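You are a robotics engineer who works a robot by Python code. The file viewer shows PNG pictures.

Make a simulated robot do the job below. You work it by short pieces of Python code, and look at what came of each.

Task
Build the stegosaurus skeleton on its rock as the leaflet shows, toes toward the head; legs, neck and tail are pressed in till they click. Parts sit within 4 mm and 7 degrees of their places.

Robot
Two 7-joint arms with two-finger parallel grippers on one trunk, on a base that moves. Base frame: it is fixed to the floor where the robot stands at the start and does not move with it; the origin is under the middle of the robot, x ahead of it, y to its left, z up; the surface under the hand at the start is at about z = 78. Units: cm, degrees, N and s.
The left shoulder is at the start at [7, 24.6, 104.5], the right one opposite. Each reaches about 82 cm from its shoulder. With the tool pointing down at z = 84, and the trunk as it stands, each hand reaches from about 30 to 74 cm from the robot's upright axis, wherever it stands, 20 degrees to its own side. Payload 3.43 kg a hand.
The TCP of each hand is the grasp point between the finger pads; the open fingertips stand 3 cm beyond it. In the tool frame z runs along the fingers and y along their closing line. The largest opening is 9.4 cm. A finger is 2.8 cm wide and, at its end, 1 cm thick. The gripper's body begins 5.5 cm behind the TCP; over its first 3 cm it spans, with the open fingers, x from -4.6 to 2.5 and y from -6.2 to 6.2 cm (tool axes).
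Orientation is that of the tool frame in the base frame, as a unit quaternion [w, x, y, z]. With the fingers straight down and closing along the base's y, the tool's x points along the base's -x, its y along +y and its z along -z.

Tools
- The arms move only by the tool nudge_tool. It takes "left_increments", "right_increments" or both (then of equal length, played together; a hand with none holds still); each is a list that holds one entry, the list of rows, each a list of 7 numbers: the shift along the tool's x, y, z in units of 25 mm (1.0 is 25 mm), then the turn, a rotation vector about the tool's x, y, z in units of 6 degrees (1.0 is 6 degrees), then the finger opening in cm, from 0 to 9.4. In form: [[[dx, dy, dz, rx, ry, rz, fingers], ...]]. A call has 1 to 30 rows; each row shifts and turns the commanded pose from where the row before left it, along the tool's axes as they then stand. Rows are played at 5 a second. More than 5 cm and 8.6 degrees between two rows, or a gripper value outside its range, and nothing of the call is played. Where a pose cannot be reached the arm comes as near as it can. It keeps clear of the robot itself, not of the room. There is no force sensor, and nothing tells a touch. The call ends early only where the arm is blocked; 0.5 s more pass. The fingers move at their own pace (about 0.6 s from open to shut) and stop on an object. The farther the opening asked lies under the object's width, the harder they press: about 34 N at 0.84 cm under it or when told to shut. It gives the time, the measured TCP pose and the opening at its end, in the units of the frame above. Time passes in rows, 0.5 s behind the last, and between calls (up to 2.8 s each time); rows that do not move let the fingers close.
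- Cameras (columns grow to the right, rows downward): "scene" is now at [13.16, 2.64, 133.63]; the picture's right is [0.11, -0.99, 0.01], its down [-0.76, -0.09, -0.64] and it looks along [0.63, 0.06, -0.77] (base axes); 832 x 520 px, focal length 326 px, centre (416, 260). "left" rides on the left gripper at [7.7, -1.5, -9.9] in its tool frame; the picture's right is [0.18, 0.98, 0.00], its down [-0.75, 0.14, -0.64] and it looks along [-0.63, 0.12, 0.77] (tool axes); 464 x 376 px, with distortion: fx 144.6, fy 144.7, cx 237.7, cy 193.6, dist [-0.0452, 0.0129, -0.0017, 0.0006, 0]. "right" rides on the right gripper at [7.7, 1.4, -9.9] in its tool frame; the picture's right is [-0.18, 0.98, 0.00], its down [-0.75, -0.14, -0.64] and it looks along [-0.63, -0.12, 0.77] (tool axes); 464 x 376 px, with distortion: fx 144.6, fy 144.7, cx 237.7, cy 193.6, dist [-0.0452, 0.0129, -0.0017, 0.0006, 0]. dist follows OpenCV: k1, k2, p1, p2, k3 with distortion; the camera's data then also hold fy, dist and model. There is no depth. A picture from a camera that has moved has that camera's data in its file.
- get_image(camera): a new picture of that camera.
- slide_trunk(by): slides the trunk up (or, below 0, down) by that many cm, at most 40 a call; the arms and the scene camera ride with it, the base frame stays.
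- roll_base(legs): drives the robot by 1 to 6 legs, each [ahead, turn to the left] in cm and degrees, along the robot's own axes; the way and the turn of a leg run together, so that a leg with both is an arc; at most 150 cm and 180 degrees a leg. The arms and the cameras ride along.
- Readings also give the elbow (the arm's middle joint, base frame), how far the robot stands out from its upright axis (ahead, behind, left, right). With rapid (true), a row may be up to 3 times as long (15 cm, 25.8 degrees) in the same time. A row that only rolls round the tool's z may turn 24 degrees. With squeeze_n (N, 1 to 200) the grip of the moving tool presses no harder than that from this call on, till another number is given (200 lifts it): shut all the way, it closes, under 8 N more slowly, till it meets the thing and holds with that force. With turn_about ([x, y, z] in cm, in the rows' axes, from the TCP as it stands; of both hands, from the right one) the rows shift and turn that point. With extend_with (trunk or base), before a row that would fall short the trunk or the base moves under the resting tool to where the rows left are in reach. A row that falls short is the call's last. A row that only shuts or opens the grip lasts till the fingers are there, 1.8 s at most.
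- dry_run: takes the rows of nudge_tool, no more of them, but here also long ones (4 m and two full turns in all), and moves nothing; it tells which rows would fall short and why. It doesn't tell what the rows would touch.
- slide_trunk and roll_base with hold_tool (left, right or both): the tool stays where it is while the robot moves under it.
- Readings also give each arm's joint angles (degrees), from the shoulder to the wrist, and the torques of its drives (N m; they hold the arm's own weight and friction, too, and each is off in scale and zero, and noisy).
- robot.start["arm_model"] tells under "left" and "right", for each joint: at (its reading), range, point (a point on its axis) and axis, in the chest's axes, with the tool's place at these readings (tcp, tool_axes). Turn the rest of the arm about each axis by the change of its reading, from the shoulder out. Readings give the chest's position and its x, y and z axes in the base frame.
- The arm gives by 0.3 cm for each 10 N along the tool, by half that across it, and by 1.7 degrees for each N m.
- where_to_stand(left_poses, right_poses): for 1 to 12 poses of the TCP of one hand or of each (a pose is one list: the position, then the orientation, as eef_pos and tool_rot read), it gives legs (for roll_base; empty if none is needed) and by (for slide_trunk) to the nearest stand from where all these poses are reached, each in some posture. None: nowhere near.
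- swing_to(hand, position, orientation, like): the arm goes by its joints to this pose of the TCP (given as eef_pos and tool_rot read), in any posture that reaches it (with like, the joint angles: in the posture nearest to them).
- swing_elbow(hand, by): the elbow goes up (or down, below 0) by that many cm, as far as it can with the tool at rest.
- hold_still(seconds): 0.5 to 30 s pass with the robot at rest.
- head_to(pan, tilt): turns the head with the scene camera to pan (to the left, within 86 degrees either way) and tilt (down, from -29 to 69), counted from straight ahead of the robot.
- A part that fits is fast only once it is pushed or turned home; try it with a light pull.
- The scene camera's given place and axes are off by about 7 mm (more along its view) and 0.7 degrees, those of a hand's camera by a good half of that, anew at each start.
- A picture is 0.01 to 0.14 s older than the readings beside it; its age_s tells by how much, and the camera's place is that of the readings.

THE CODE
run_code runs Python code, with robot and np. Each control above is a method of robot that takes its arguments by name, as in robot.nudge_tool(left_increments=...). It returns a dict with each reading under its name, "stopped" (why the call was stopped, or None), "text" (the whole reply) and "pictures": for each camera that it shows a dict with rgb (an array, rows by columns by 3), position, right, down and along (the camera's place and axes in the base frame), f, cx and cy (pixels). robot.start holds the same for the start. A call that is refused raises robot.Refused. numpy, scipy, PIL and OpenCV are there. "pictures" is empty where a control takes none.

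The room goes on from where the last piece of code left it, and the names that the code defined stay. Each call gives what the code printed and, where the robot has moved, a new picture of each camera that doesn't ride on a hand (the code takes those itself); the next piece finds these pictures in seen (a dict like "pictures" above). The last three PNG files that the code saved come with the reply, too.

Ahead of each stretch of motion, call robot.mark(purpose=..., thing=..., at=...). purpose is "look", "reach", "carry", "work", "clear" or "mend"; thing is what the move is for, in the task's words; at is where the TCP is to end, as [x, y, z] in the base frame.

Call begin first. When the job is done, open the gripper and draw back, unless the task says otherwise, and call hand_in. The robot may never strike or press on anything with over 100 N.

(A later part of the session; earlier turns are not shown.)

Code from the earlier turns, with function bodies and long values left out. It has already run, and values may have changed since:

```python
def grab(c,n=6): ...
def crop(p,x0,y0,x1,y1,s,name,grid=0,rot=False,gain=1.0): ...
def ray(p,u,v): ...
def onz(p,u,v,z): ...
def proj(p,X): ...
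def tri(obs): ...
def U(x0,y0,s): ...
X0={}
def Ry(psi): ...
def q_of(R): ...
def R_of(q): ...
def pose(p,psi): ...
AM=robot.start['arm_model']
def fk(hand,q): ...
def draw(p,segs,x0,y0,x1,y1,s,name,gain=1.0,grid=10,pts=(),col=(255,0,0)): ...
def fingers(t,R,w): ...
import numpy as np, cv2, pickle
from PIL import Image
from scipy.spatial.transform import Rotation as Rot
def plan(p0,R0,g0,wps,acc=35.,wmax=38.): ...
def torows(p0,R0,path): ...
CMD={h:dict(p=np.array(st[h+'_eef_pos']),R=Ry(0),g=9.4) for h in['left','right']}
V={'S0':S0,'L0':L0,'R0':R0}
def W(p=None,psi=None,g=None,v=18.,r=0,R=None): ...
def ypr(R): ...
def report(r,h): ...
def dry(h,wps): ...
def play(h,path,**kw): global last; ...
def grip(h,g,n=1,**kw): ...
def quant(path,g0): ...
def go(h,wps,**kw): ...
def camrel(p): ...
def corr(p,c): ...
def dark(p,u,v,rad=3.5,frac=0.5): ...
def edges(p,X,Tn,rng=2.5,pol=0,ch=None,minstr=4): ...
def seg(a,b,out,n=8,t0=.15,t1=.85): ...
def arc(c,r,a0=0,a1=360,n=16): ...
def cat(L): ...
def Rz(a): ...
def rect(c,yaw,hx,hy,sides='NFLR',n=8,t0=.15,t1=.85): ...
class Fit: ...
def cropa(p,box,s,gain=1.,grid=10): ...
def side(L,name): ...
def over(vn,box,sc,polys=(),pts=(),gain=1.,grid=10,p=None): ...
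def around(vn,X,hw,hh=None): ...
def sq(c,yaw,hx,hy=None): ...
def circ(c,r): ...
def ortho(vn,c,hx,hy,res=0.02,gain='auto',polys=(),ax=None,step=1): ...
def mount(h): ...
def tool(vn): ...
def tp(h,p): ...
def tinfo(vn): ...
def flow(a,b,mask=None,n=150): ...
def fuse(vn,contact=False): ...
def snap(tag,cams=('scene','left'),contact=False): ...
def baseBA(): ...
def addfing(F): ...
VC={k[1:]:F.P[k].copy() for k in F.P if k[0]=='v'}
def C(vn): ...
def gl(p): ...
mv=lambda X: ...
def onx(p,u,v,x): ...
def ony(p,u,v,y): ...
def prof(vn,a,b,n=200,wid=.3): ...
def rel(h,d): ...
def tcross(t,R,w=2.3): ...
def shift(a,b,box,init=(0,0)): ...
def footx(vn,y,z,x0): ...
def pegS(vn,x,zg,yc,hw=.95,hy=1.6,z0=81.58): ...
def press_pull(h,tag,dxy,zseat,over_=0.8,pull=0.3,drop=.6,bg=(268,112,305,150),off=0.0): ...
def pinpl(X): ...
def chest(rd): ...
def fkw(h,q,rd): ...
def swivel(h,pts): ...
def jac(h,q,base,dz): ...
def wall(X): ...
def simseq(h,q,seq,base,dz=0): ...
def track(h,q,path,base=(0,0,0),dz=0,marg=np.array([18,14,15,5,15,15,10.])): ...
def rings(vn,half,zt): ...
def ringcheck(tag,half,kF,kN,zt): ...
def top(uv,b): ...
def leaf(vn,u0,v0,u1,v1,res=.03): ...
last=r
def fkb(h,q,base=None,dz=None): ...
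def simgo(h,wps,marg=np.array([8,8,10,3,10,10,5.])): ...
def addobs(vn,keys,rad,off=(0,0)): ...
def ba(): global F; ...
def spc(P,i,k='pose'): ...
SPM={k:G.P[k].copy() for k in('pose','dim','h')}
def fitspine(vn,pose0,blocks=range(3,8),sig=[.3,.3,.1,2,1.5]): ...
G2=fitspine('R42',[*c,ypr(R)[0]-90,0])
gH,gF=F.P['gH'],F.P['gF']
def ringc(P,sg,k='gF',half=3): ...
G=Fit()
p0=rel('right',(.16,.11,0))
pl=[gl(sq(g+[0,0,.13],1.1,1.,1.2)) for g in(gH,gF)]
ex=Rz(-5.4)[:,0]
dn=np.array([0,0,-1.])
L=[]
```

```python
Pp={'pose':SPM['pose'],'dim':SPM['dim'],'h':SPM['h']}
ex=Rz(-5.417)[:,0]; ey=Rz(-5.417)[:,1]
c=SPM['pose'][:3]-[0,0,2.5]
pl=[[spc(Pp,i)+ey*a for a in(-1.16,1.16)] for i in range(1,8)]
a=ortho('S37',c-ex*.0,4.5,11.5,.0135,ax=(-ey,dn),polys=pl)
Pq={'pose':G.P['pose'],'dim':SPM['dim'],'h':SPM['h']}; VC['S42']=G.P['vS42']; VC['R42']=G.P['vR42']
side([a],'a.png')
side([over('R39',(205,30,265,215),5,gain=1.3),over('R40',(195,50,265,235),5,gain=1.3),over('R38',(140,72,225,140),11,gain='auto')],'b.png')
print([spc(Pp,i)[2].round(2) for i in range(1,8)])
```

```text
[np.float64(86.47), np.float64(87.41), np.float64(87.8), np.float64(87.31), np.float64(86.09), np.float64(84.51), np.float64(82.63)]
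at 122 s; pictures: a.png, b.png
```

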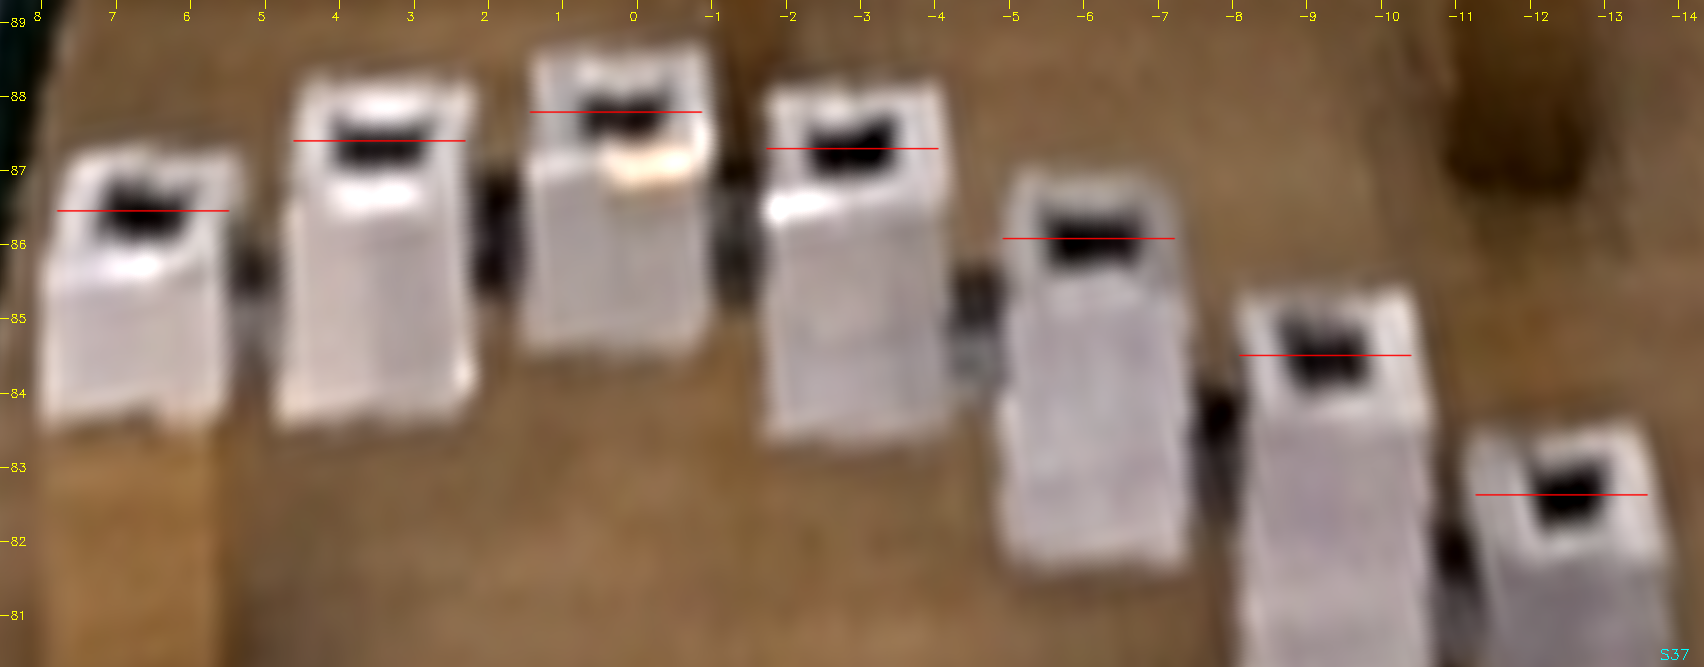

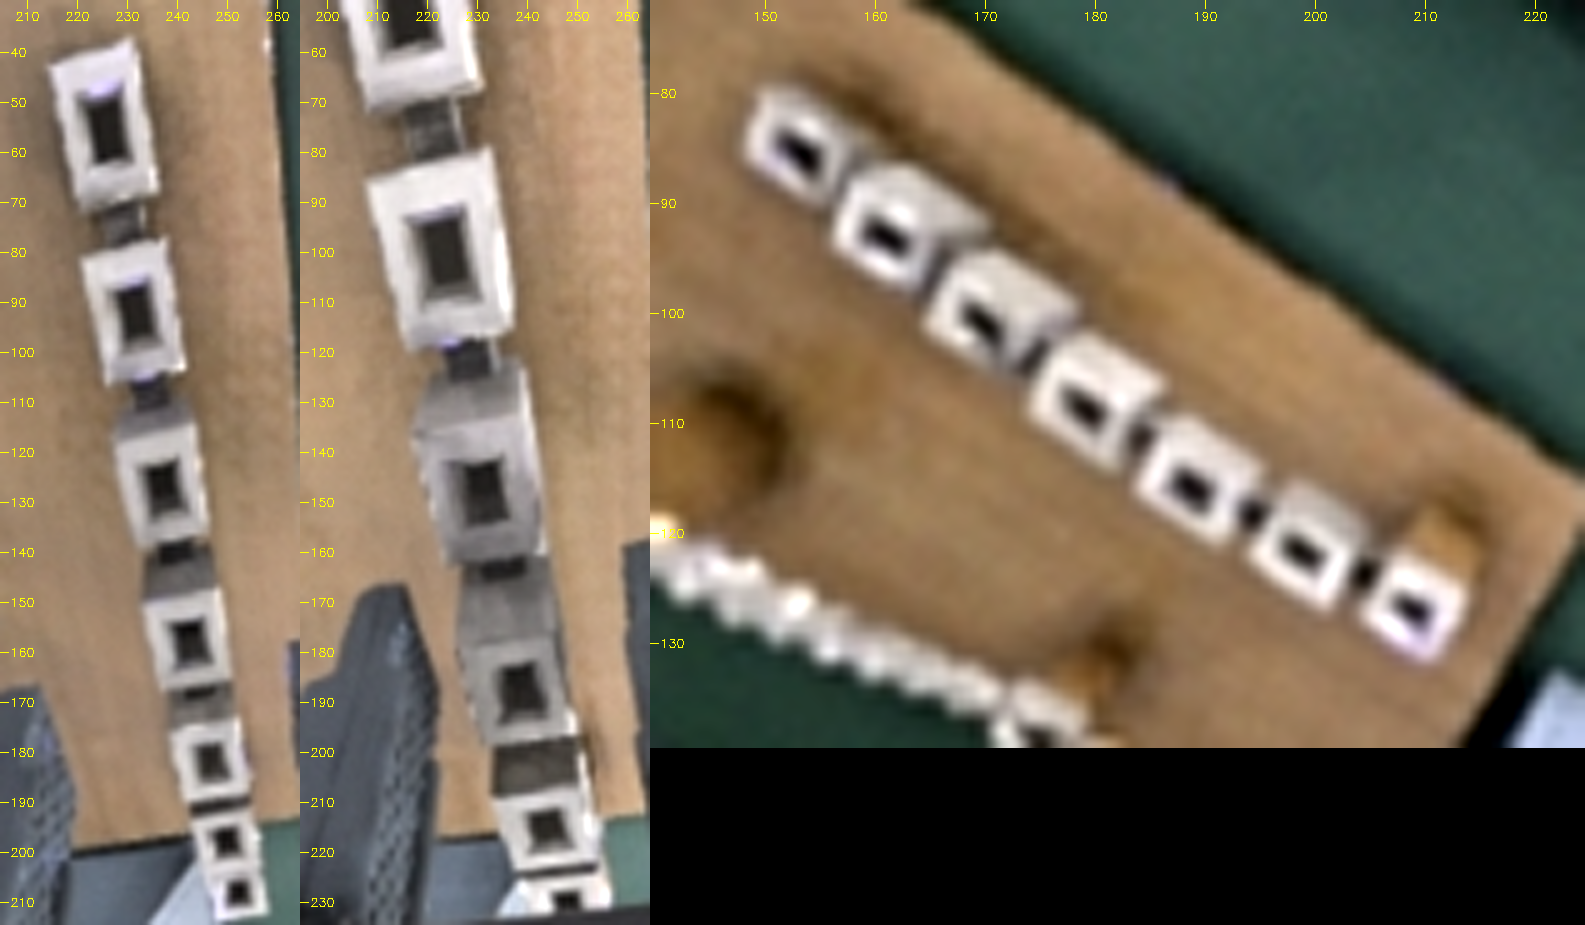

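```python
robot.mark(purpose='clear',thing='spine',at=[48.7,11.3,99.2])
c=CMD['right']; play('right',[(rel('right',(0,0,.15)),c['R'],3.6)]*2)
snap(44,('scene','right'))
wps=[W(rel('right',(0,0,6)),v=10,r=3),W(tp('right',(77.1,-25.15,101)),-5.4,2.6,v=20,r=3),W(tp('right',(77.1,-25.15,96.5)),v=8)]
simgo('right',wps)
robot.mark(purpose='reach',thing='first long rib',at=[77.1,-25.15,93])
go('right',wps); snap(45,('scene','right')); print(last['right_elbow'],swivel('right',fkb('right',last['right_joint angles'])[2]))
side([over('R45',(100,60,330,235),7,gain=1.2,pts=[X0['rib%d'%i] for i in range(1,5)])],'a.png')
```

```text
right t 122.8 pos [48.71 11.3  99.12] cmd [48.91 11.51 99.08] d [-0.2  -0.21  0.04] yaw,tx,ty [91.459 -0.08  -0.082] grip 3.56 stopped None
   q [161.8, 10.4, 13.5, 127.2, -11.0, -45.1, -11.9] tq [13.69, 1.41, 0.97, -3.45, -0.05, 0.15, -0.12]
R44 fused [48.777 11.366 99.049] [91.46 -0.06 -0.13] meas-cmd-off [-0.154 -0.096  0.074] w 3.56
rows 23 end q [157.  45. -35.  80.  -5. -64.  23.] min [ 157.   13.  -37.   80.  -42. -109.   -9.] max [198.  78.  21. 127.  -3. -48.  55.] elbow [ 48. -24. 133.] sw 18 d 51.5 wall 8.8
right t 128.7 pos [ 77.2  -25.08  96.52] cmd [ 77.13 -25.07  96.58] d [ 0.07 -0.01 -0.06] yaw,tx,ty [-5.273  0.109 -0.12 ] grip 2.57 stopped None
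   q [150.1, 101.1, 39.7, 80.7, -60.3, -119.6, 69.6] tq [9.03, -13.09, 7.57, 3.03, 0.08, 0.03, -0.07]
R45 fused [ 77.133 -25.066  96.453] [-5.31  0.1  -0.14] meas-cmd-off [ 0.05   0.126 -0.071] w 2.57
[44.95, -36.35, 111.82] 102.98194540571
at 129 s; pictures: scene, a.png
```

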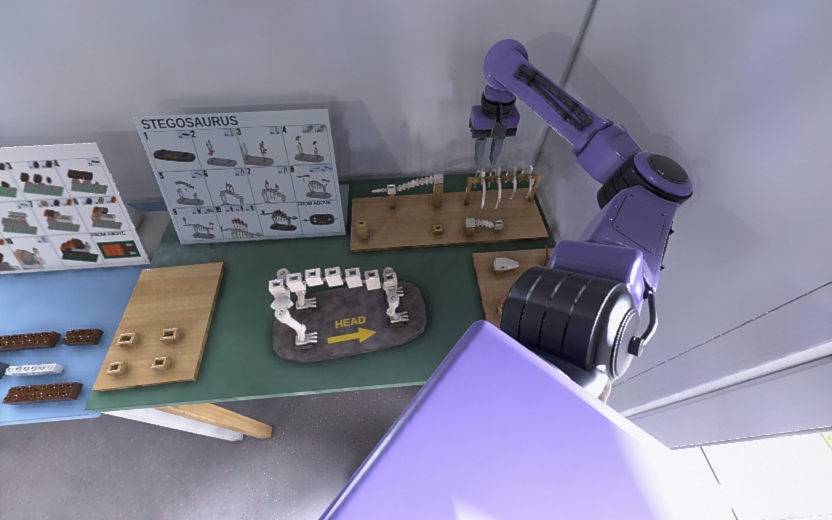

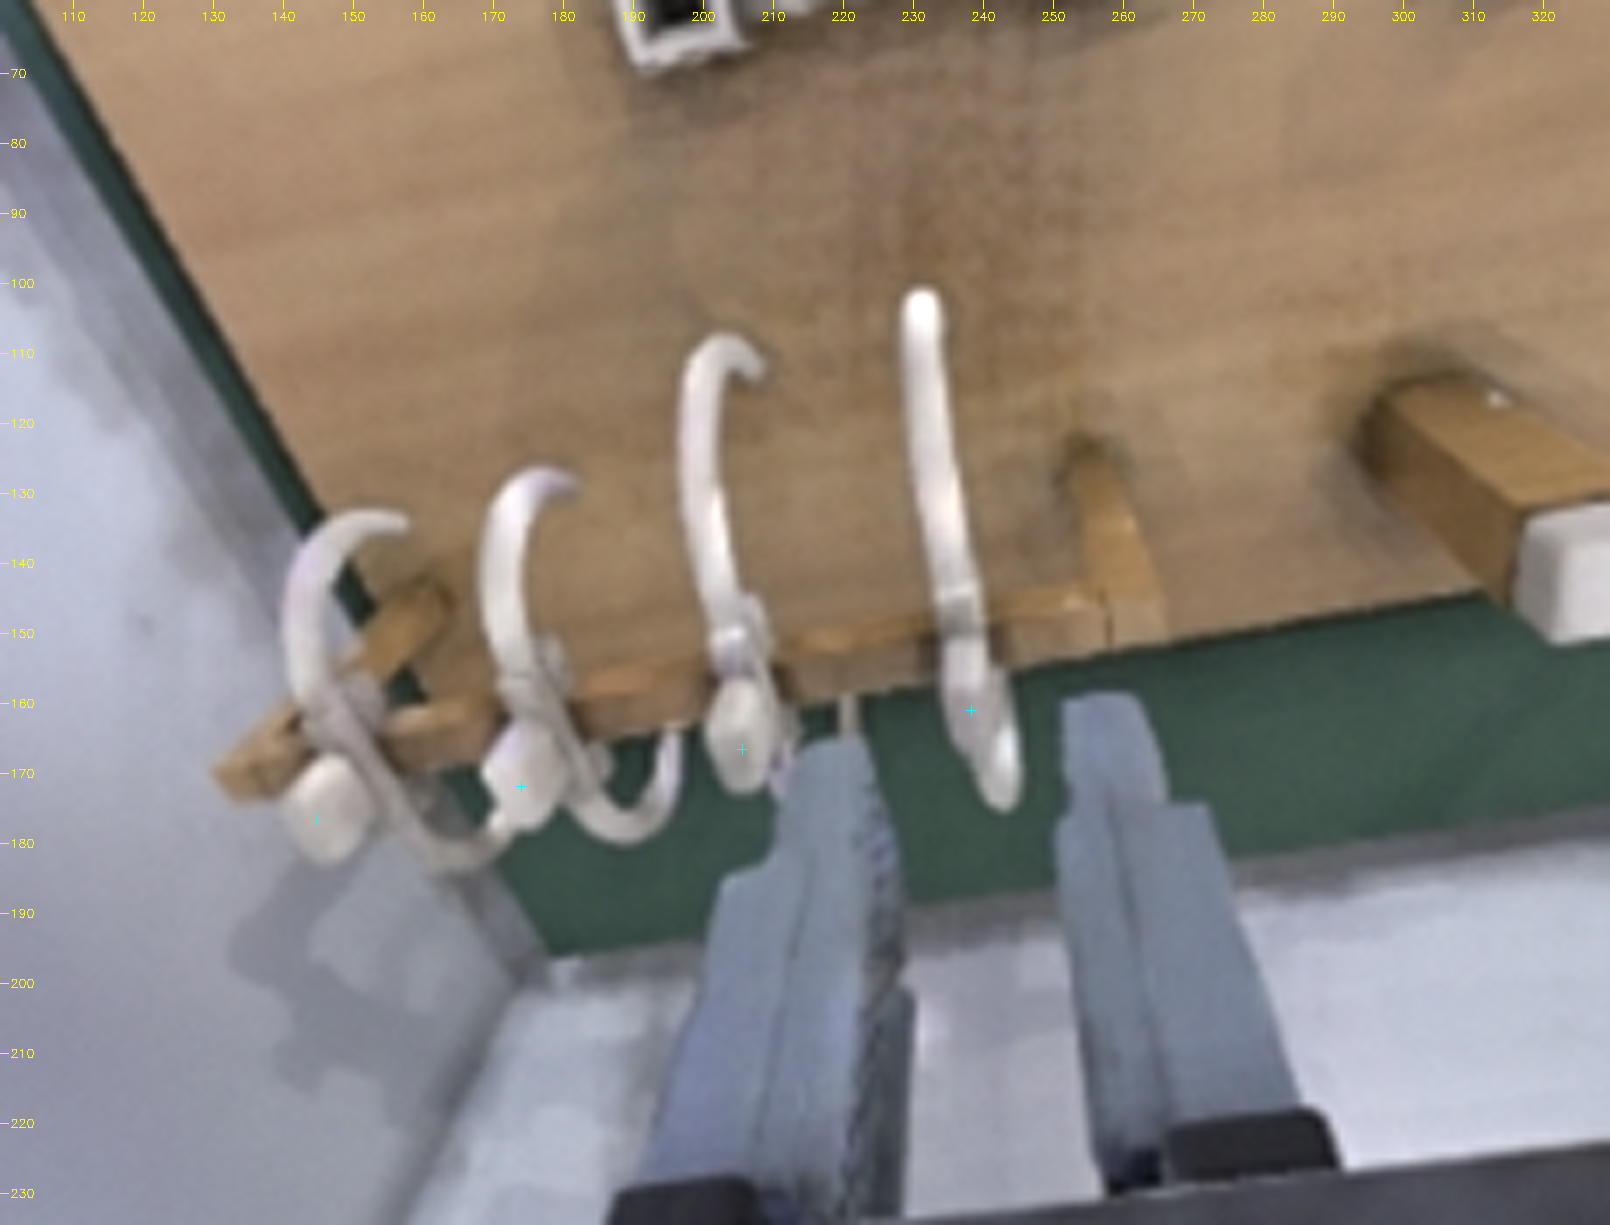

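```python
NOM=np.zeros(7)-1000
def fkb(h,q,base=None,dz=0):
    p,R,pts=fk(h,q); cp,cR=chest(last); d=np.array([0,1.36,0]); X=Rot.from_rotvec([-0.0122,0,0]).as_matrix(); cp=cp+[0,0,dz or 0]
    if base is not None and len(base)==3 and any(base):   # extra move of the base: dx,dy,dheading
        o=np.array([*last['robot x, y, heading'][:2],0]); cp=o+Rz(base[2])@(cp-o)+[base[0],base[1],0]; cR=Rz(base[2])@cR
    return cp+cR@(X@p+d*.95),cR@X@R,(pts@X.T+d*.95)@cR.T+cp
def setsw(h,q,pt,Rt,sw,base=None,dz=0):
    q=track(h,q,[(pt,Rt,0)]*3,base,dz,marg=NOM)[-1]
    for it in range(60):
        s0=swivel(h,fkb(h,q,base,dz)[2]); e=sw-s0
        if abs(e)<.3: break
        n=np.linalg.svd(jac(h,q,base,dz)[2])[2][-1]; g=(swivel(h,fkb(h,q+n*.1,base,dz)[2])-s0)/.1
        q=track(h,q+n*np.clip(e/g,-6,6),[(pt,Rt,0)],base,dz,marg=NOM)[-1]
    return q
def simpath(h,q,p,R,wps,base=None,dz=0,nm=''):
    path=plan(np.array(p,float),R,4,wps); Q=np.array(track(h,q,path,base,dz,marg=NOM)); P_=[fkb(h,x,base,dz)[2] for x in Q]
    print('  %-6s n%d q'%(nm,len(path)),Q[-1].round(0),'j1max %.0f j2min %.0f |j6|min %.0f j7max %.0f j4max %.0f'%(Q[:,0].max(),Q[:,1].min(),np.abs(Q[:,5]).min(),np.abs(Q[:,6]).max(),Q[:,3].max()),'elb',P_[-1][3].round(0),'sw %.0f'%swivel(h,P_[-1]),'d %.1f'%max(np.linalg.norm(x[5]-x[1]) for x in P_),'wall %.1f'%min(wall(x[3:5]).min() for x in P_))
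    return Q[-1],path[-1][0],path[-1][1]
for dz,sw in[(0,0),(0,-20),(8,0),(8,-20)]:
    print(dz,sw); p=np.array([77.1,-25.2,93.]);R=Ry(-5.4); q=setsw('right',last['right_joint angles'],p,R,sw,None,dz); print('  ',q.round(0))
    q,p,R=simpath('right',q,p,R,[W((77.1,-25.2,103),r=4),W((66,4,111),r=10),W((48.6,13,111),1,r=3),W((48.6,13,101))],None,dz,'place')
    q,p,R=simpath('right',q,p,R,[W((48.6,13,106),r=3),W((68,4,104),r=10),W((75.8,-36.8,98),-5.4,r=3),W((75.8,-36.8,93))],None,dz,'rib4')
    q,p,R=simpath('right',q,p,R,[W((75.8,-36.8,101),r=4),W((66,0,107),r=10),W((48.7,6.7,107),1,r=3),W((48.7,6.7,99))],None,dz,'place')
```

```text
0 0
   [-36. 142. 140.  80.  15. -57.   8.]
  place  n25 q [-12. 200. 184. 124.  41. -52.  41.] j1max -1 j2min 142 |j6|min 52 j7max 50 j4max 124 elb [ 27.  -0. 142.] sw -19 d 51.6 wall 23.7
  rib4   n25 q [-32. 132. 129.  71.  18. -62.  -4.] j1max -7 j2min 132 |j6|min 54 j7max 45 j4max 124 elb [ 50. -24. 130.] sw -1 d 54.2 wall 16.2
  place  n25 q [-10. 199. 178. 134.  43. -45.  28.] j1max -0 j2min 132 |j6|min 45 j7max 36 j4max 134 elb [ 27.  -1. 142.] sw -19 d 54.2 wall 16.3
0 -20
   [-48. 152. 132.  80.  42. -60.  -7.]
  place  n25 q [-12. 221. 176. 124.  69. -66.  28.] j1max -3 j2min 152 |j6|min 61 j7max 38 j4max 124 elb [ 21.   5. 137.] sw -41 d 51.6 wall 28.4
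  rib4   n25 q [-48. 140. 122.  71.  47. -66. -17.] j1max -8 j2min 140 |j6|min 65 j7max 32 j4max 124 elb [ 53. -19. 128.] sw -24 d 54.2 wall 20.7
  place  n25 q [-13. 223. 170. 134.  75. -63.  12.] j1max -4 j2min 141 |j6|min 63 j7max 22 j4max 134 elb [ 21.   6. 136.] sw -44 d 54.2 wall 20.8
8 0
   [-48. 135. 148.  76.  13. -49.   5.]
  place  n25 q [-26. 196. 186. 124.  33. -35.  39.] j1max -11 j2min 136 |j6|min 35 j7max 47 j4max 125 elb [ 33.   2. 148.] sw -12 d 52.8 wall 23.5
  rib4   n25 q [-43. 123. 139.  67.  14. -54.  -5.] j1max -19 j2min 123 |j6|min 36 j7max 42 j4max 125 elb [ 52. -26. 133.] sw 0 d 55.4 wall 15.3
  place  n25 q [-26. 191. 180. 133.  32. -25.  26.] j1max -13 j2min 124 |j6|min 25 j7max 33 j4max 134 elb [ 35.   0. 148.] sw -9 d 55.3 wall 15.4
8 -20
   [-57. 145. 141.  76.  38. -51.  -8.]
  place  n25 q [-25. 211. 180. 124.  61. -44.  22.] j1max -11 j2min 145 |j6|min 44 j7max 33 j4max 125 elb [ 27.   6. 145.] sw -28 d 52.8 wall 27.4
  rib4   n25 q [-57. 132. 133.  67.  42. -57. -18.] j1max -18 j2min 132 |j6|min 45 j7max 27 j4max 125 elb [ 54. -21. 132.] sw -21 d 55.4 wall 19.3
  place  n25 q [-27. 207. 176. 133.  66. -36.   5.] j1max -14 j2min 133 |j6|min 36 j7max 18 j4max 134 elb [ 30.   5. 146.] sw -26 d 55.3 wall 19.4
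at 129 s; pictures: none, as the robot has not moved
```

```python
from scipy.spatial.transform import Rotation
def rodr(a,t):
    K=np.array([[0,-a[2],a[1]],[a[2],0,-a[0]],[-a[1],a[0],0]]); return np.eye(3)+np.sin(t)*K+(1-np.cos(t))*K@K
AX={h:np.array(AM[h]['axis'])/np.linalg.norm(AM[h]['axis'],axis=1)[:,None] for h in AM}; PT={h:np.array(AM[h]['point']) for h in AM}
XR=Rot.from_rotvec([-0.0122,0,0]).as_matrix()
def frame(base=None,dz=0):
    cp,cR=chest(last); cp=cp+[0,0,dz or 0]
    if base is not None:
        o=np.array([*last['robot x, y, heading'][:2],0]); cp=o+Rz(base[2])@(cp-o)+[base[0],base[1],0]; cR=Rz(base[2])@cR
    return cR@XR,cp+cR@np.array([0,1.29,0])
def fkj(h,q,fr):
    R,t=fr; pts=[];axs=[]; at=AM[h]['at']
    for i in range(7):
        pts.append(R@PT[h][i]+t); axs.append(R@AX[h][i]); Rr=rodr(AX[h][i],np.radians(q[i]-at[i])); t=t+R@(PT[h][i]-Rr@PT[h][i]); R=R@Rr
    p=R@np.array(AM[h]['tcp'])+t; pts=np.array(pts);axs=np.array(axs)
    return p,R@np.array(AM[h]['tool_axes']).T,pts,np.vstack([np.radians(np.cross(axs,p-pts)).T,axs.T])
def fkb(h,q,base=None,dz=0): return fkj(h,q,frame(base,dz))[:3]
def jac(h,q,base=None,dz=0): p,R,_,J=fkj(h,q,frame(base,dz)); return p,R,J
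def track(h,q,path,base=None,dz=0,marg=None):
    q=np.array(q,float); out=[]; fr=frame(base,dz)
    for pt,Rt,g in path:
        for it in range(4):
            p,R,_,J=fkj(h,q,fr); E=Rt@R.T; e=np.r_[pt-p,np.degrees([E[2,1]-E[1,2],E[0,2]-E[2,0],E[1,0]-E[0,1]])/2]
            d=J.T@np.linalg.solve(J@J.T+1e-4*np.eye(6),e); q=q+d*min(1,15/max(np.abs(d).max(),1e-9))
        out.append(q.copy())
    return out
Q0=np.array([145,38,-40,80,15,-57,8.])
def posture(p,R,sw,base=None,dz=0,q=Q0):
    q=track('right',q,[(np.array(p,float),R,0)]*8,base,dz)[-1]; return setsw('right',q,np.array(p,float),R,sw,base,dz)
for base,dz in[(None,0),(None,9),((0,0,-10),9),((0,0,10),9),((14,13,-40),0),((14,13,-40),9)]:
  for sw in(10,30,50):
    p=np.array([75.8,-36.8,93.]);R=Ry(-5.4); q=posture(p,R,sw,base,dz); print(base,dz,sw,q.round(0),fkb('right',q,base,dz)[2][1].round(0))
    simpath('right',q,p,R,[W((75.8,-36.8,102),r=4),W((70,4,109),r=12),W((48.6,12,110),1,r=3),W((48.6,10,100))],base,dz,'place')
```

```text
None 0 10 [156.  53. -49.  71.   5. -63.   4.] [ 27. -14. 116.]
  place  n28 q [169. -13.   4. 129.  30. -46.  43.] j1max 178 j2min -13 |j6|min 46 j7max 53 j4max 129 elb [ 29.  -3. 143.] sw -12 d 54.2 wall 14.0
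None 0 30 [173.  61. -47.  71. -17. -68.  17.] [ 27. -14. 116.]
  place  n28 q [167.   3.   9. 129.   3. -44.  65.] j1max 178 j2min 3 |j6|min 44 j7max 71 j4max 129 elb [ 35.  -8. 143.] sw 5 d 54.2 wall 10.2
None 0 50 [196.  69. -52.  71. -35. -78.  29.] [ 27. -14. 116.]
  place  n28 q [163.  23.  17. 129. -24. -53.  92.] j1max 196 j2min 23 |j6|min 53 j7max 93 j4max 129 elb [ 42. -15. 141.] sw 26 d 54.2 wall 7.1
None 9 10 [141.  62. -37.  66.   1. -54.   2.] [ 27. -14. 125.]
  place  n28 q [152.  -9.   5. 128.  21. -26.  41.] j1max 167 j2min -10 |j6|min 26 j7max 50 j4max 128 elb [ 36.   0. 149.] sw -5 d 55.5 wall 13.5
None 9 30 [159.  71. -37.  66. -23. -60.  15.] [ 27. -14. 125.]
  place  n28 q [151.   1.   8. 128.  -7. -26.  65.] j1max 169 j2min 1 |j6|min 26 j7max 70 j4max 128 elb [ 40.  -3. 149.] sw 5 d 55.5 wall 10.1
None 9 50 [192.  80. -53.  66. -42. -69.  26.] [ 27. -14. 125.]
  place  n28 q [144.  28.  20. 128. -51. -45. 108.] j1max 194 j2min 28 |j6|min 45 j7max 108 j4max 128 elb [ 49. -12. 144.] sw 35 d 55.5 wall 7.2
(0, 0, -10) 9 10 [123.  52. -16.  61.   2. -57.   6.] [ 24. -17. 125.]
  place  n28 q [149. -13.  14. 119.  16. -32.  49.] j1max 161 j2min -13 |j6|min 32 j7max 56 j4max 119 elb [ 35.  -2. 147.] sw -4 d 56.6 wall 12.3
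(0, 0, -10) 9 30 [126.  63.  -2.  61. -21. -62.  19.] [ 24. -17. 125.]
  place  n28 q [145.  -0.  20. 119. -15. -34.  75.] j1max 156 j2min -0 |j6|min 34 j7max 77 j4max 119 elb [ 40.  -7. 147.] sw 11 d 56.6 wall 8.4
(0, 0, -10) 9 50 [122.  73.  19.  61. -40. -71.  29.] [ 24. -17. 125.]
  place  n28 q [134.  21.  33. 119. -47. -51. 106.] j1max 152 j2min 21 |j6|min 51 j7max 106 j4max 119 elb [ 47. -14. 142.] sw 38 d 56.6 wall 4.3
(0, 0, 10) 9 10 [171.  68. -69.  66.   1. -54.  -3.] [ 29. -10. 125.]
  place  n28 q [155.  -1.  -5. 137.  16. -21.  40.] j1max 174 j2min -5 |j6|min 21 j7max 49 j4max 138 elb [ 38.   2. 150.] sw -3 d 55.5 wall 14.9
(0, 0, 10) 9 30 [203.  71. -84.  66. -22. -60.  10.] [ 29. -10. 125.]
  place  n28 q [156.  17.  -1. 137. -36. -26.  88.] j1max 203 j2min 17 |j6|min 26 j7max 88 j4max 138 elb [ 45.  -5. 149.] sw 16 d 55.5 wall 11.3
(0, 0, 10) 9 50 [ 239.   71. -101.   66.  -42.  -69.   21.] [ 29. -10. 125.]
  place  n28 q [ 206.  103.  -36.  137.  -69. -113.  140.] j1max 239 j2min 59 |j6|min 70 j7max 154 j4max 138 elb [ 54. -23. 119.] sw 100 d 55.5 wall 8.1
(14, 13, -40) 0 10 [127.  29.  -8.  68.   6. -65.   2.] [ 27. -12. 116.]
  place  n28 q [180. -15.  43. 133.  29. -45.  41.] j1max 188 j2min -15 |j6|min 45 j7max 51 j4max 133 elb [ 29.  -2. 143.] sw -11 d 55.2 wall 14.8
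(14, 13, -40) 0 30 [127.  40.   8.  68. -16. -70.  15.] [ 27. -12. 116.]
  place  n28 q [169.  -3.  46. 133.   2. -43.  63.] j1max 176 j2min -3 |j6|min 43 j7max 69 j4max 133 elb [ 35.  -8. 144.] sw 6 d 55.2 wall 11.2
(14, 13, -40) 0 50 [122.  52.  28.  68. -34. -79.  26.] [ 27. -12. 116.]
  place  n28 q [155.   9.  51. 133. -24. -51.  88.] j1max 161 j2min 9 |j6|min 51 j7max 90 j4max 133 elb [ 41. -14. 141.] sw 25 d 55.2 wall 8.3
(14, 13, -40) 9 10 [113.  31.  -2.  62.   2. -57.  -0.] [ 27. -12. 125.]
  place  n28 q [163. -22.  41. 132.  16. -24.  41.] j1max 175 j2min -22 |j6|min 24 j7max 49 j4max 132 elb [ 37.   1. 149.] sw -4 d 56.4 wall 14.3
(14, 13, -40) 9 30 [112.  42.  16.  62. -21. -62.  12.] [ 27. -12. 125.]
  place  n28 q [154. -13.  42. 132. -17. -26.  71.] j1max 163 j2min -13 |j6|min 26 j7max 74 j4max 132 elb [ 41.  -3. 149.] sw 9 d 56.4 wall 10.7
(14, 13, -40) 9 50 [105.  52.  38.  62. -40. -70.  23.] [ 27. -12. 125.]
  place  n28 q [138.   3.  48. 132. -52. -42. 105.] j1max 145 j2min 3 |j6|min 42 j7max 105 j4max 132 elb [ 48. -11. 145.] sw 32 d 56.4 wall 8.0
at 129 s; pictures: none, as the robot has not moved
```

```python
VC['S45']=VC['S38']
ex=Rz(-5.4)[:,0]; ey=Rz(-5.4)[:,1]
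def rpl(z): return [sq([*X0['rib%d'%i][:2],z],-5.4,.7,.3) for i in range(1,5)]
A_=[ortho(vn,(76.5,-30.5,91.1),2.6,9.5,.0135,polys=rpl(91.1)) for vn in('R45','R38','S37')]
Image.fromarray(np.concatenate(A_,0)).save('a.png')
side([ortho('R45',(*X0['rib4'][:2],87),5.5,5,.018,ax=(ex,dn)),ortho('R45',(*X0['rib3'][:2],87),5.5,5,.018,ax=(ex,dn)),ortho('R38',(*X0['rib1'][:2],86),6,5.5,.018,ax=(ex,dn))],'b.png')
```

```text
at 129 s; pictures: a.png, b.png
```

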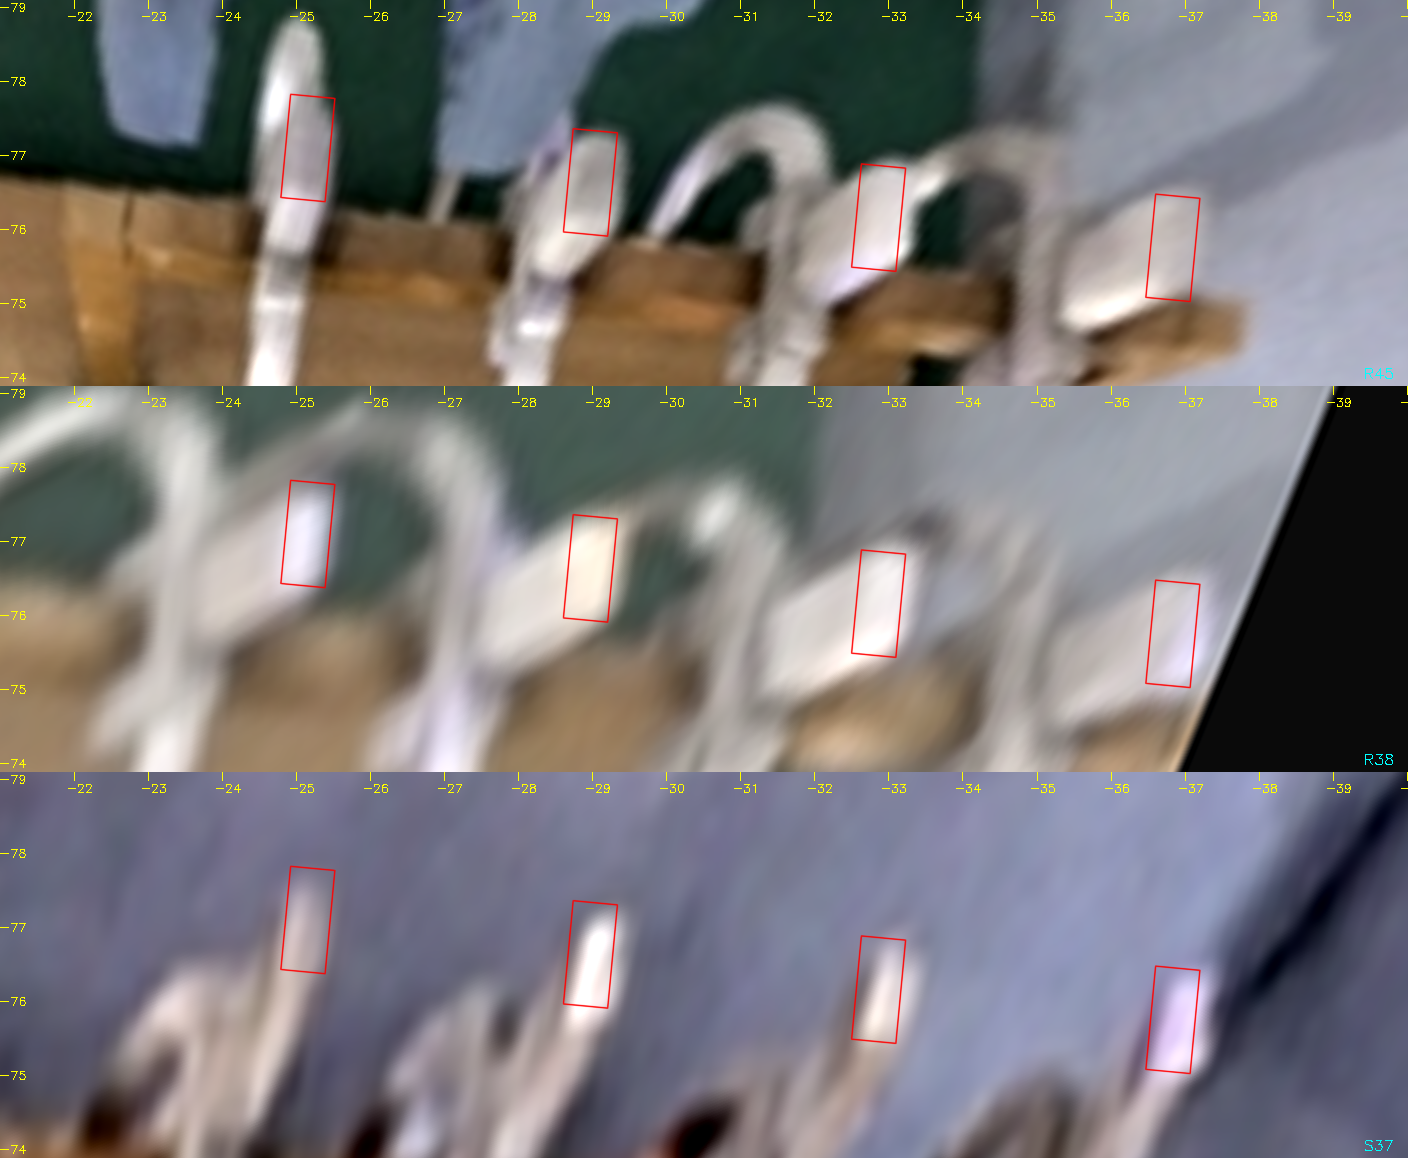

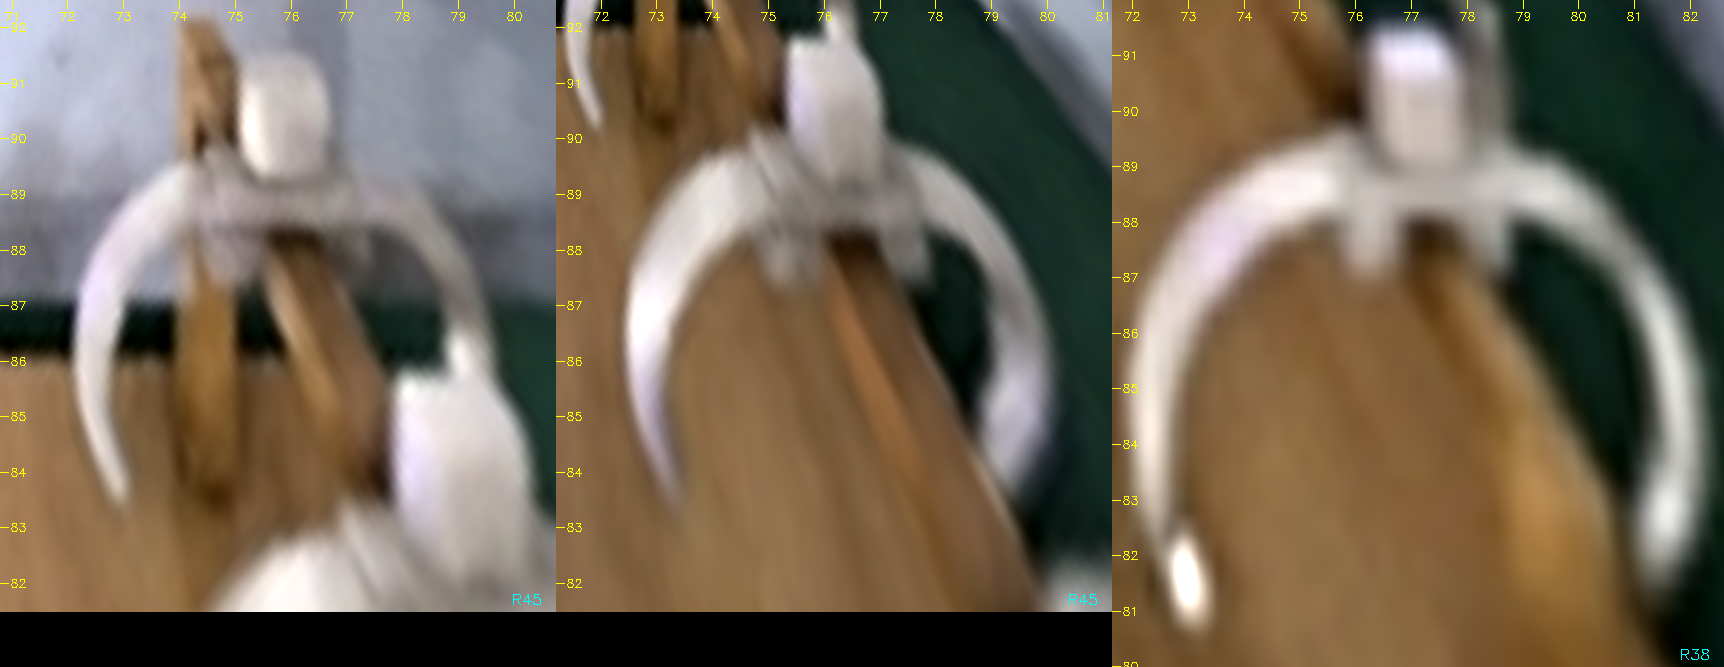

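```python
p0=rel('right',(-.08,-.08,0))
go('right',[W(p0+[0,0,-1.5],v=5,r=.7),W((p0[0],p0[1],93.22),v=4)])
snap(46,('scene','right')); t,R=tool('R46'); print(last['right_elbow'])
RIB={1:np.array([77.05,-25.15,91.05]),2:np.array([76.68,-29.0,91.05]),3:np.array([76.25,-32.9,91.05]),4:np.array([75.85,-36.85,91.05])}
pl=[sq(RIB[i],-5.4,.7,.3) for i in RIB]+[gl(x) for x in tcross(t+R[:,2]*(t[2]-91.05),R,1.3)]
side([over('R46',(120,85,290,215),7,pl,gain=1.2)],'a.png')
```

```text
right t 130.1 pos [ 77.07 -25.17  93.06] cmd [ 77.05 -25.15  93.22] d [ 0.02 -0.02 -0.16] yaw,tx,ty [-5.273  0.114 -0.005] grip 2.57 stopped None
   q [148.7, 101.8, 36.3, 80.4, -63.8, -112.4, 65.6] tq [9.24, -13.42, 7.6, 3.0, -0.03, 0.11, -0.07]
R46 fused [ 77.011 -25.159  93.1  ] [-5.28  0.13 -0.06] meas-cmd-off [-0.013  0.106 -0.06 ] w 2.57
[44.5, -36.49, 111.32]
at 130 s; pictures: scene, a.png
```

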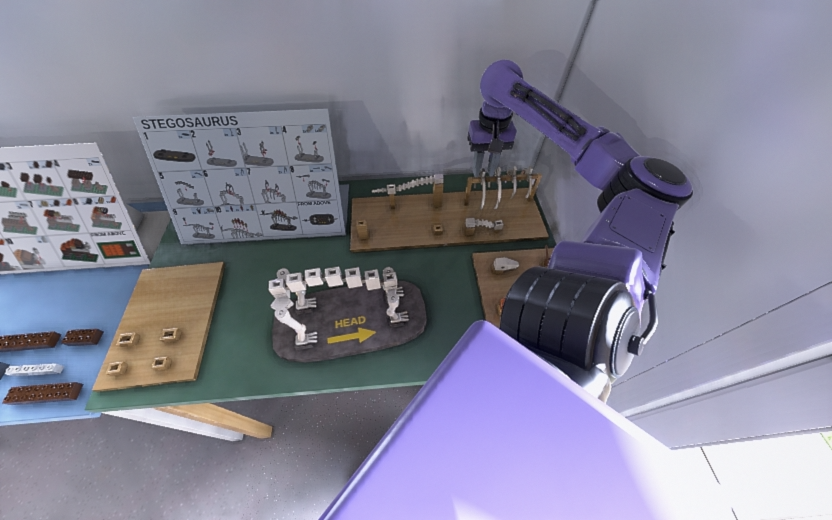

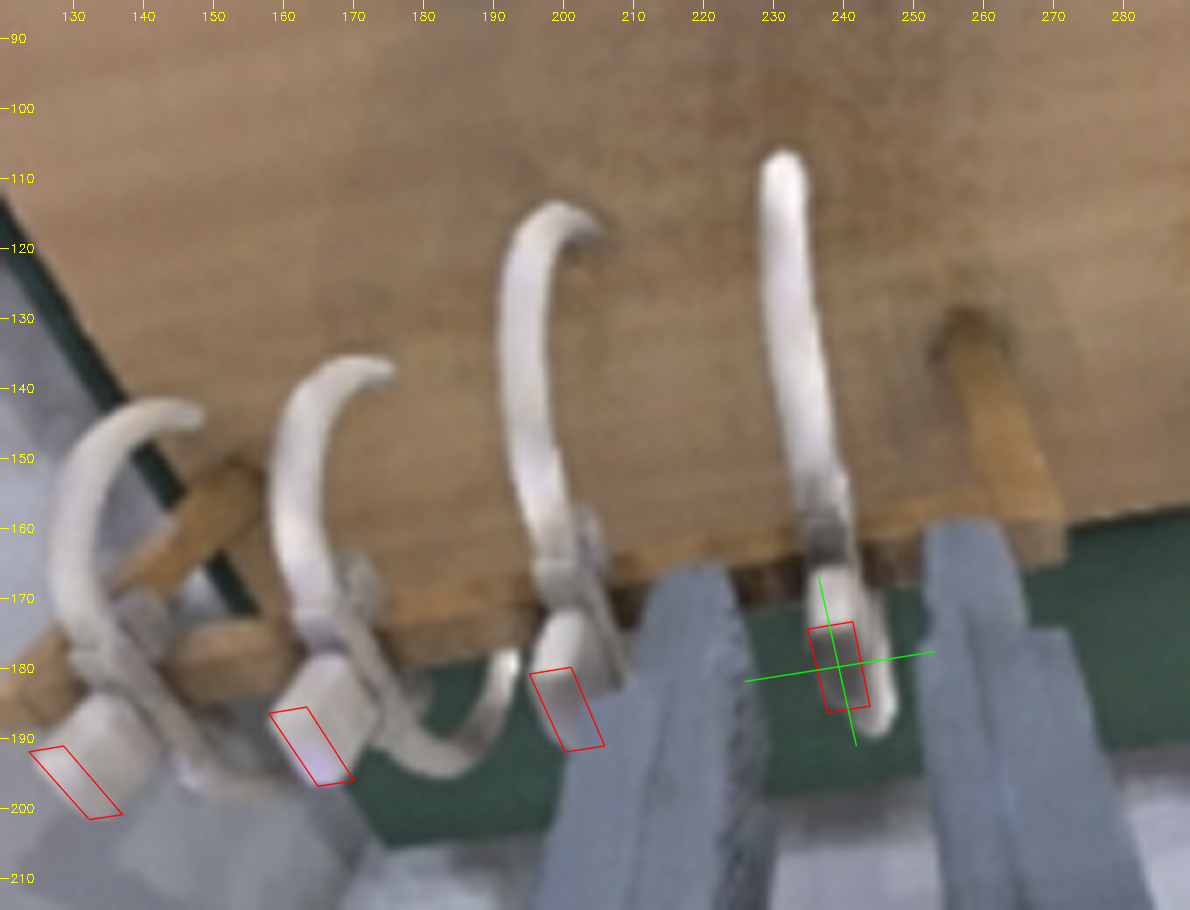

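```python
G=Fit(); G.par('pose',[48.64,11.45,98.2,1.,0],[.2,.2,.2,1,1]); G.par('dim',SPM['dim'],.002); G.par('h',SPM['h'],.002)
G.par('gF',gF,[.03,.03,.05]); G.par('gy',[1.05],.5); G.par('gH',gH,[.03,.03,.05]); G.par('rr',[1.05],.05)
G.par('vR44',np.zeros(6),[.08]*3+[.1]*3); G.par('vS45',VC['S38'],[.04]*3+[.05]*3)
for i in range(3,8):
    G.ed('R44',lambda P,i=i:rect(spc(P,i),P['pose'][3],P['dim'][1],P['dim'][2],'NLF' if i>4 else 'L',4,.25,.75),pol=-1,rng=2,name='b%d'%i)
    u=proj(C('R44'),spc(G.P,i)-[0,0,.13])[0]; G.pt('R44',lambda P,i=i:spc(P,i)-[0,0,.13],*dark(V['R44'],*u,[3,3.2,4,5,7,9,10][i-1]*1.25),.7)
for i in range(1,8):
    u=proj(G.cam('S45'),spc(G.P,i)-[0,0,.1])[0]; G.pt('S45',lambda P,i=i:spc(P,i)-[0,0,.1],*dark(V['S45'],*u,4.5),.3)
for sg in(1,-1): G.ed('R44',lambda P,sg=sg:arc(ringc(P,sg),.42,0,360,10),pol=1,name='hole',rng=1.5)
G.ed('S45',lambda P:arc(ringc(P,-1),.42,0,360,8),pol=1,name='holeS',rng=1.)
G.solve((1,.7)); G.show(['pose','gF','vR44','vS45'],thr=.8)
SK={k:G.P[k].copy() for k in('pose','dim','h')}; BL={i:spc(SK,i) for i in range(1,8)}
for i in BL: print(i,BL[i])
gap=lambda i:np.r_[(BL[i]+BL[i+1])[:2]/2,min(BL[i][2],BL[i+1][2])-.8]
g=gap(3); print(g)
wps=[W(rel('right',(0,0,2)),v=6),W(tp('right',(77.05,-25.15,106)),v=14,r=6),W(tp('right',(73,1,111.6)),v=20,r=12),W(tp('right',(g[0],g[1],111.6)),1.0,v=16,r=2.3),W(tp('right',(g[0],g[1],105)),v=6)]
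c=CMD['right']; simpath('right',last['right_joint angles'],c['p'],c['R'],wps); dry('right',wps)
```

```text
pose [48.655 11.415 98.25   0.852 -0.275] +- [0.03 0.03 0.05 0.16 0.24]
gF [48.829  1.862 91.407] +- [0.03 0.03 0.04]
vR44 [ 0.047  0.002 -0.058  0.009  0.026  0.009] +- [0.04 0.04 0.04 0.09 0.1  0.09]
vS45 [-0.004  0.016 -0.003 -0.019 -0.017 -0.034] +- [0.03 0.03 0.04 0.04 0.04 0.05]
cost 15.9
  ed R44 b7 11 / 12 mean -0.02 rms 0.56
1 [48.513 20.985 97.364]
2 [48.56  17.798 98.324]
3 [48.608 14.608 98.729]
4 [48.655 11.415 98.25 ]
5 [48.703  8.218 97.052]
6 [48.75   5.019 95.49 ]
7 [48.798  1.819 93.623]
[48.632 13.012 97.45 ]
         n27 q [138.  50.  53. 122. -36. -93. 127.] j1max 149 j2min 49 |j6|min 93 j7max 127 j4max 122 elb [ 52. -20. 130.] sw 65 d 51.6 wall 7.8
27 rows: every row is in reach
at 130 s; pictures: scene
```

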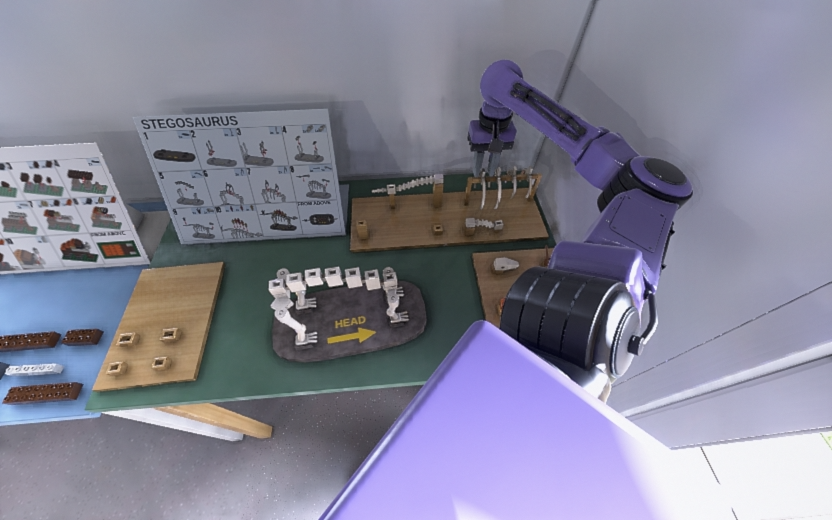

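```python
grip('right',0.0); snap(47,('right',))
assert .3<last['right_grip_width']<.8
robot.mark(purpose='carry',thing='first long rib into the gap behind the middle spine block',at=[48.63,13.0,102.0])
go('right',wps); snap(48,('scene','right')); print(last['right_elbow'])
VC['S48']=VC['S38']
print('rib in hand',shift('R47','R48',(224,102,242,150)))
def bpl(): return [sq(BL[i],.9,.91,1.165) for i in BL]
side([over('R47',(205,90,275,205),7,gain=1.2),over('R48',(175,90,305,205),7,bpl(),gain=1.2),over('S48',(265,230,405,330),5,bpl())],'a.png')
```

```text
right t 130.7 pos [ 77.14 -25.27  93.  ] cmd [ 77.05 -25.15  93.22] d [ 0.09 -0.12 -0.22] yaw,tx,ty [-5.387 -0.12  -0.109] grip 0.57 stopped None
   q [148.7, 101.8, 36.3, 80.3, -63.8, -112.4, 65.6] tq [8.99, -13.21, 6.98, 2.5, 0.17, 0.22, -0.12]
R47 fused [ 77.032 -25.279  93.092] [-5.36 -0.11 -0.1 ] meas-cmd-off [ 0.018 -0.074 -0.073] w 0.57
right t 136.5 pos [ 48.43  12.94 105.13] cmd [ 48.662  13.092 105.08 ] d [-0.232 -0.152  0.05 ] yaw,tx,ty [ 0.917  0.001 -0.115] grip 0.57 stopped None
   q [140.9, 48.8, 50.5, 123.1, -36.0, -90.5, 125.4] tq [13.6, -1.36, 6.06, -2.17, 0.06, 0.09, -0.07]
R48 fused [ 48.467  12.997 105.076] [ 0.96  0.04 -0.13] meas-cmd-off [-0.246 -0.021  0.114] w 0.57
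[50.44, -20.59, 131.04]
rib in hand (array([-0.45, -0.75], dtype=float32), 0.79)
at 137 s; pictures: scene
```

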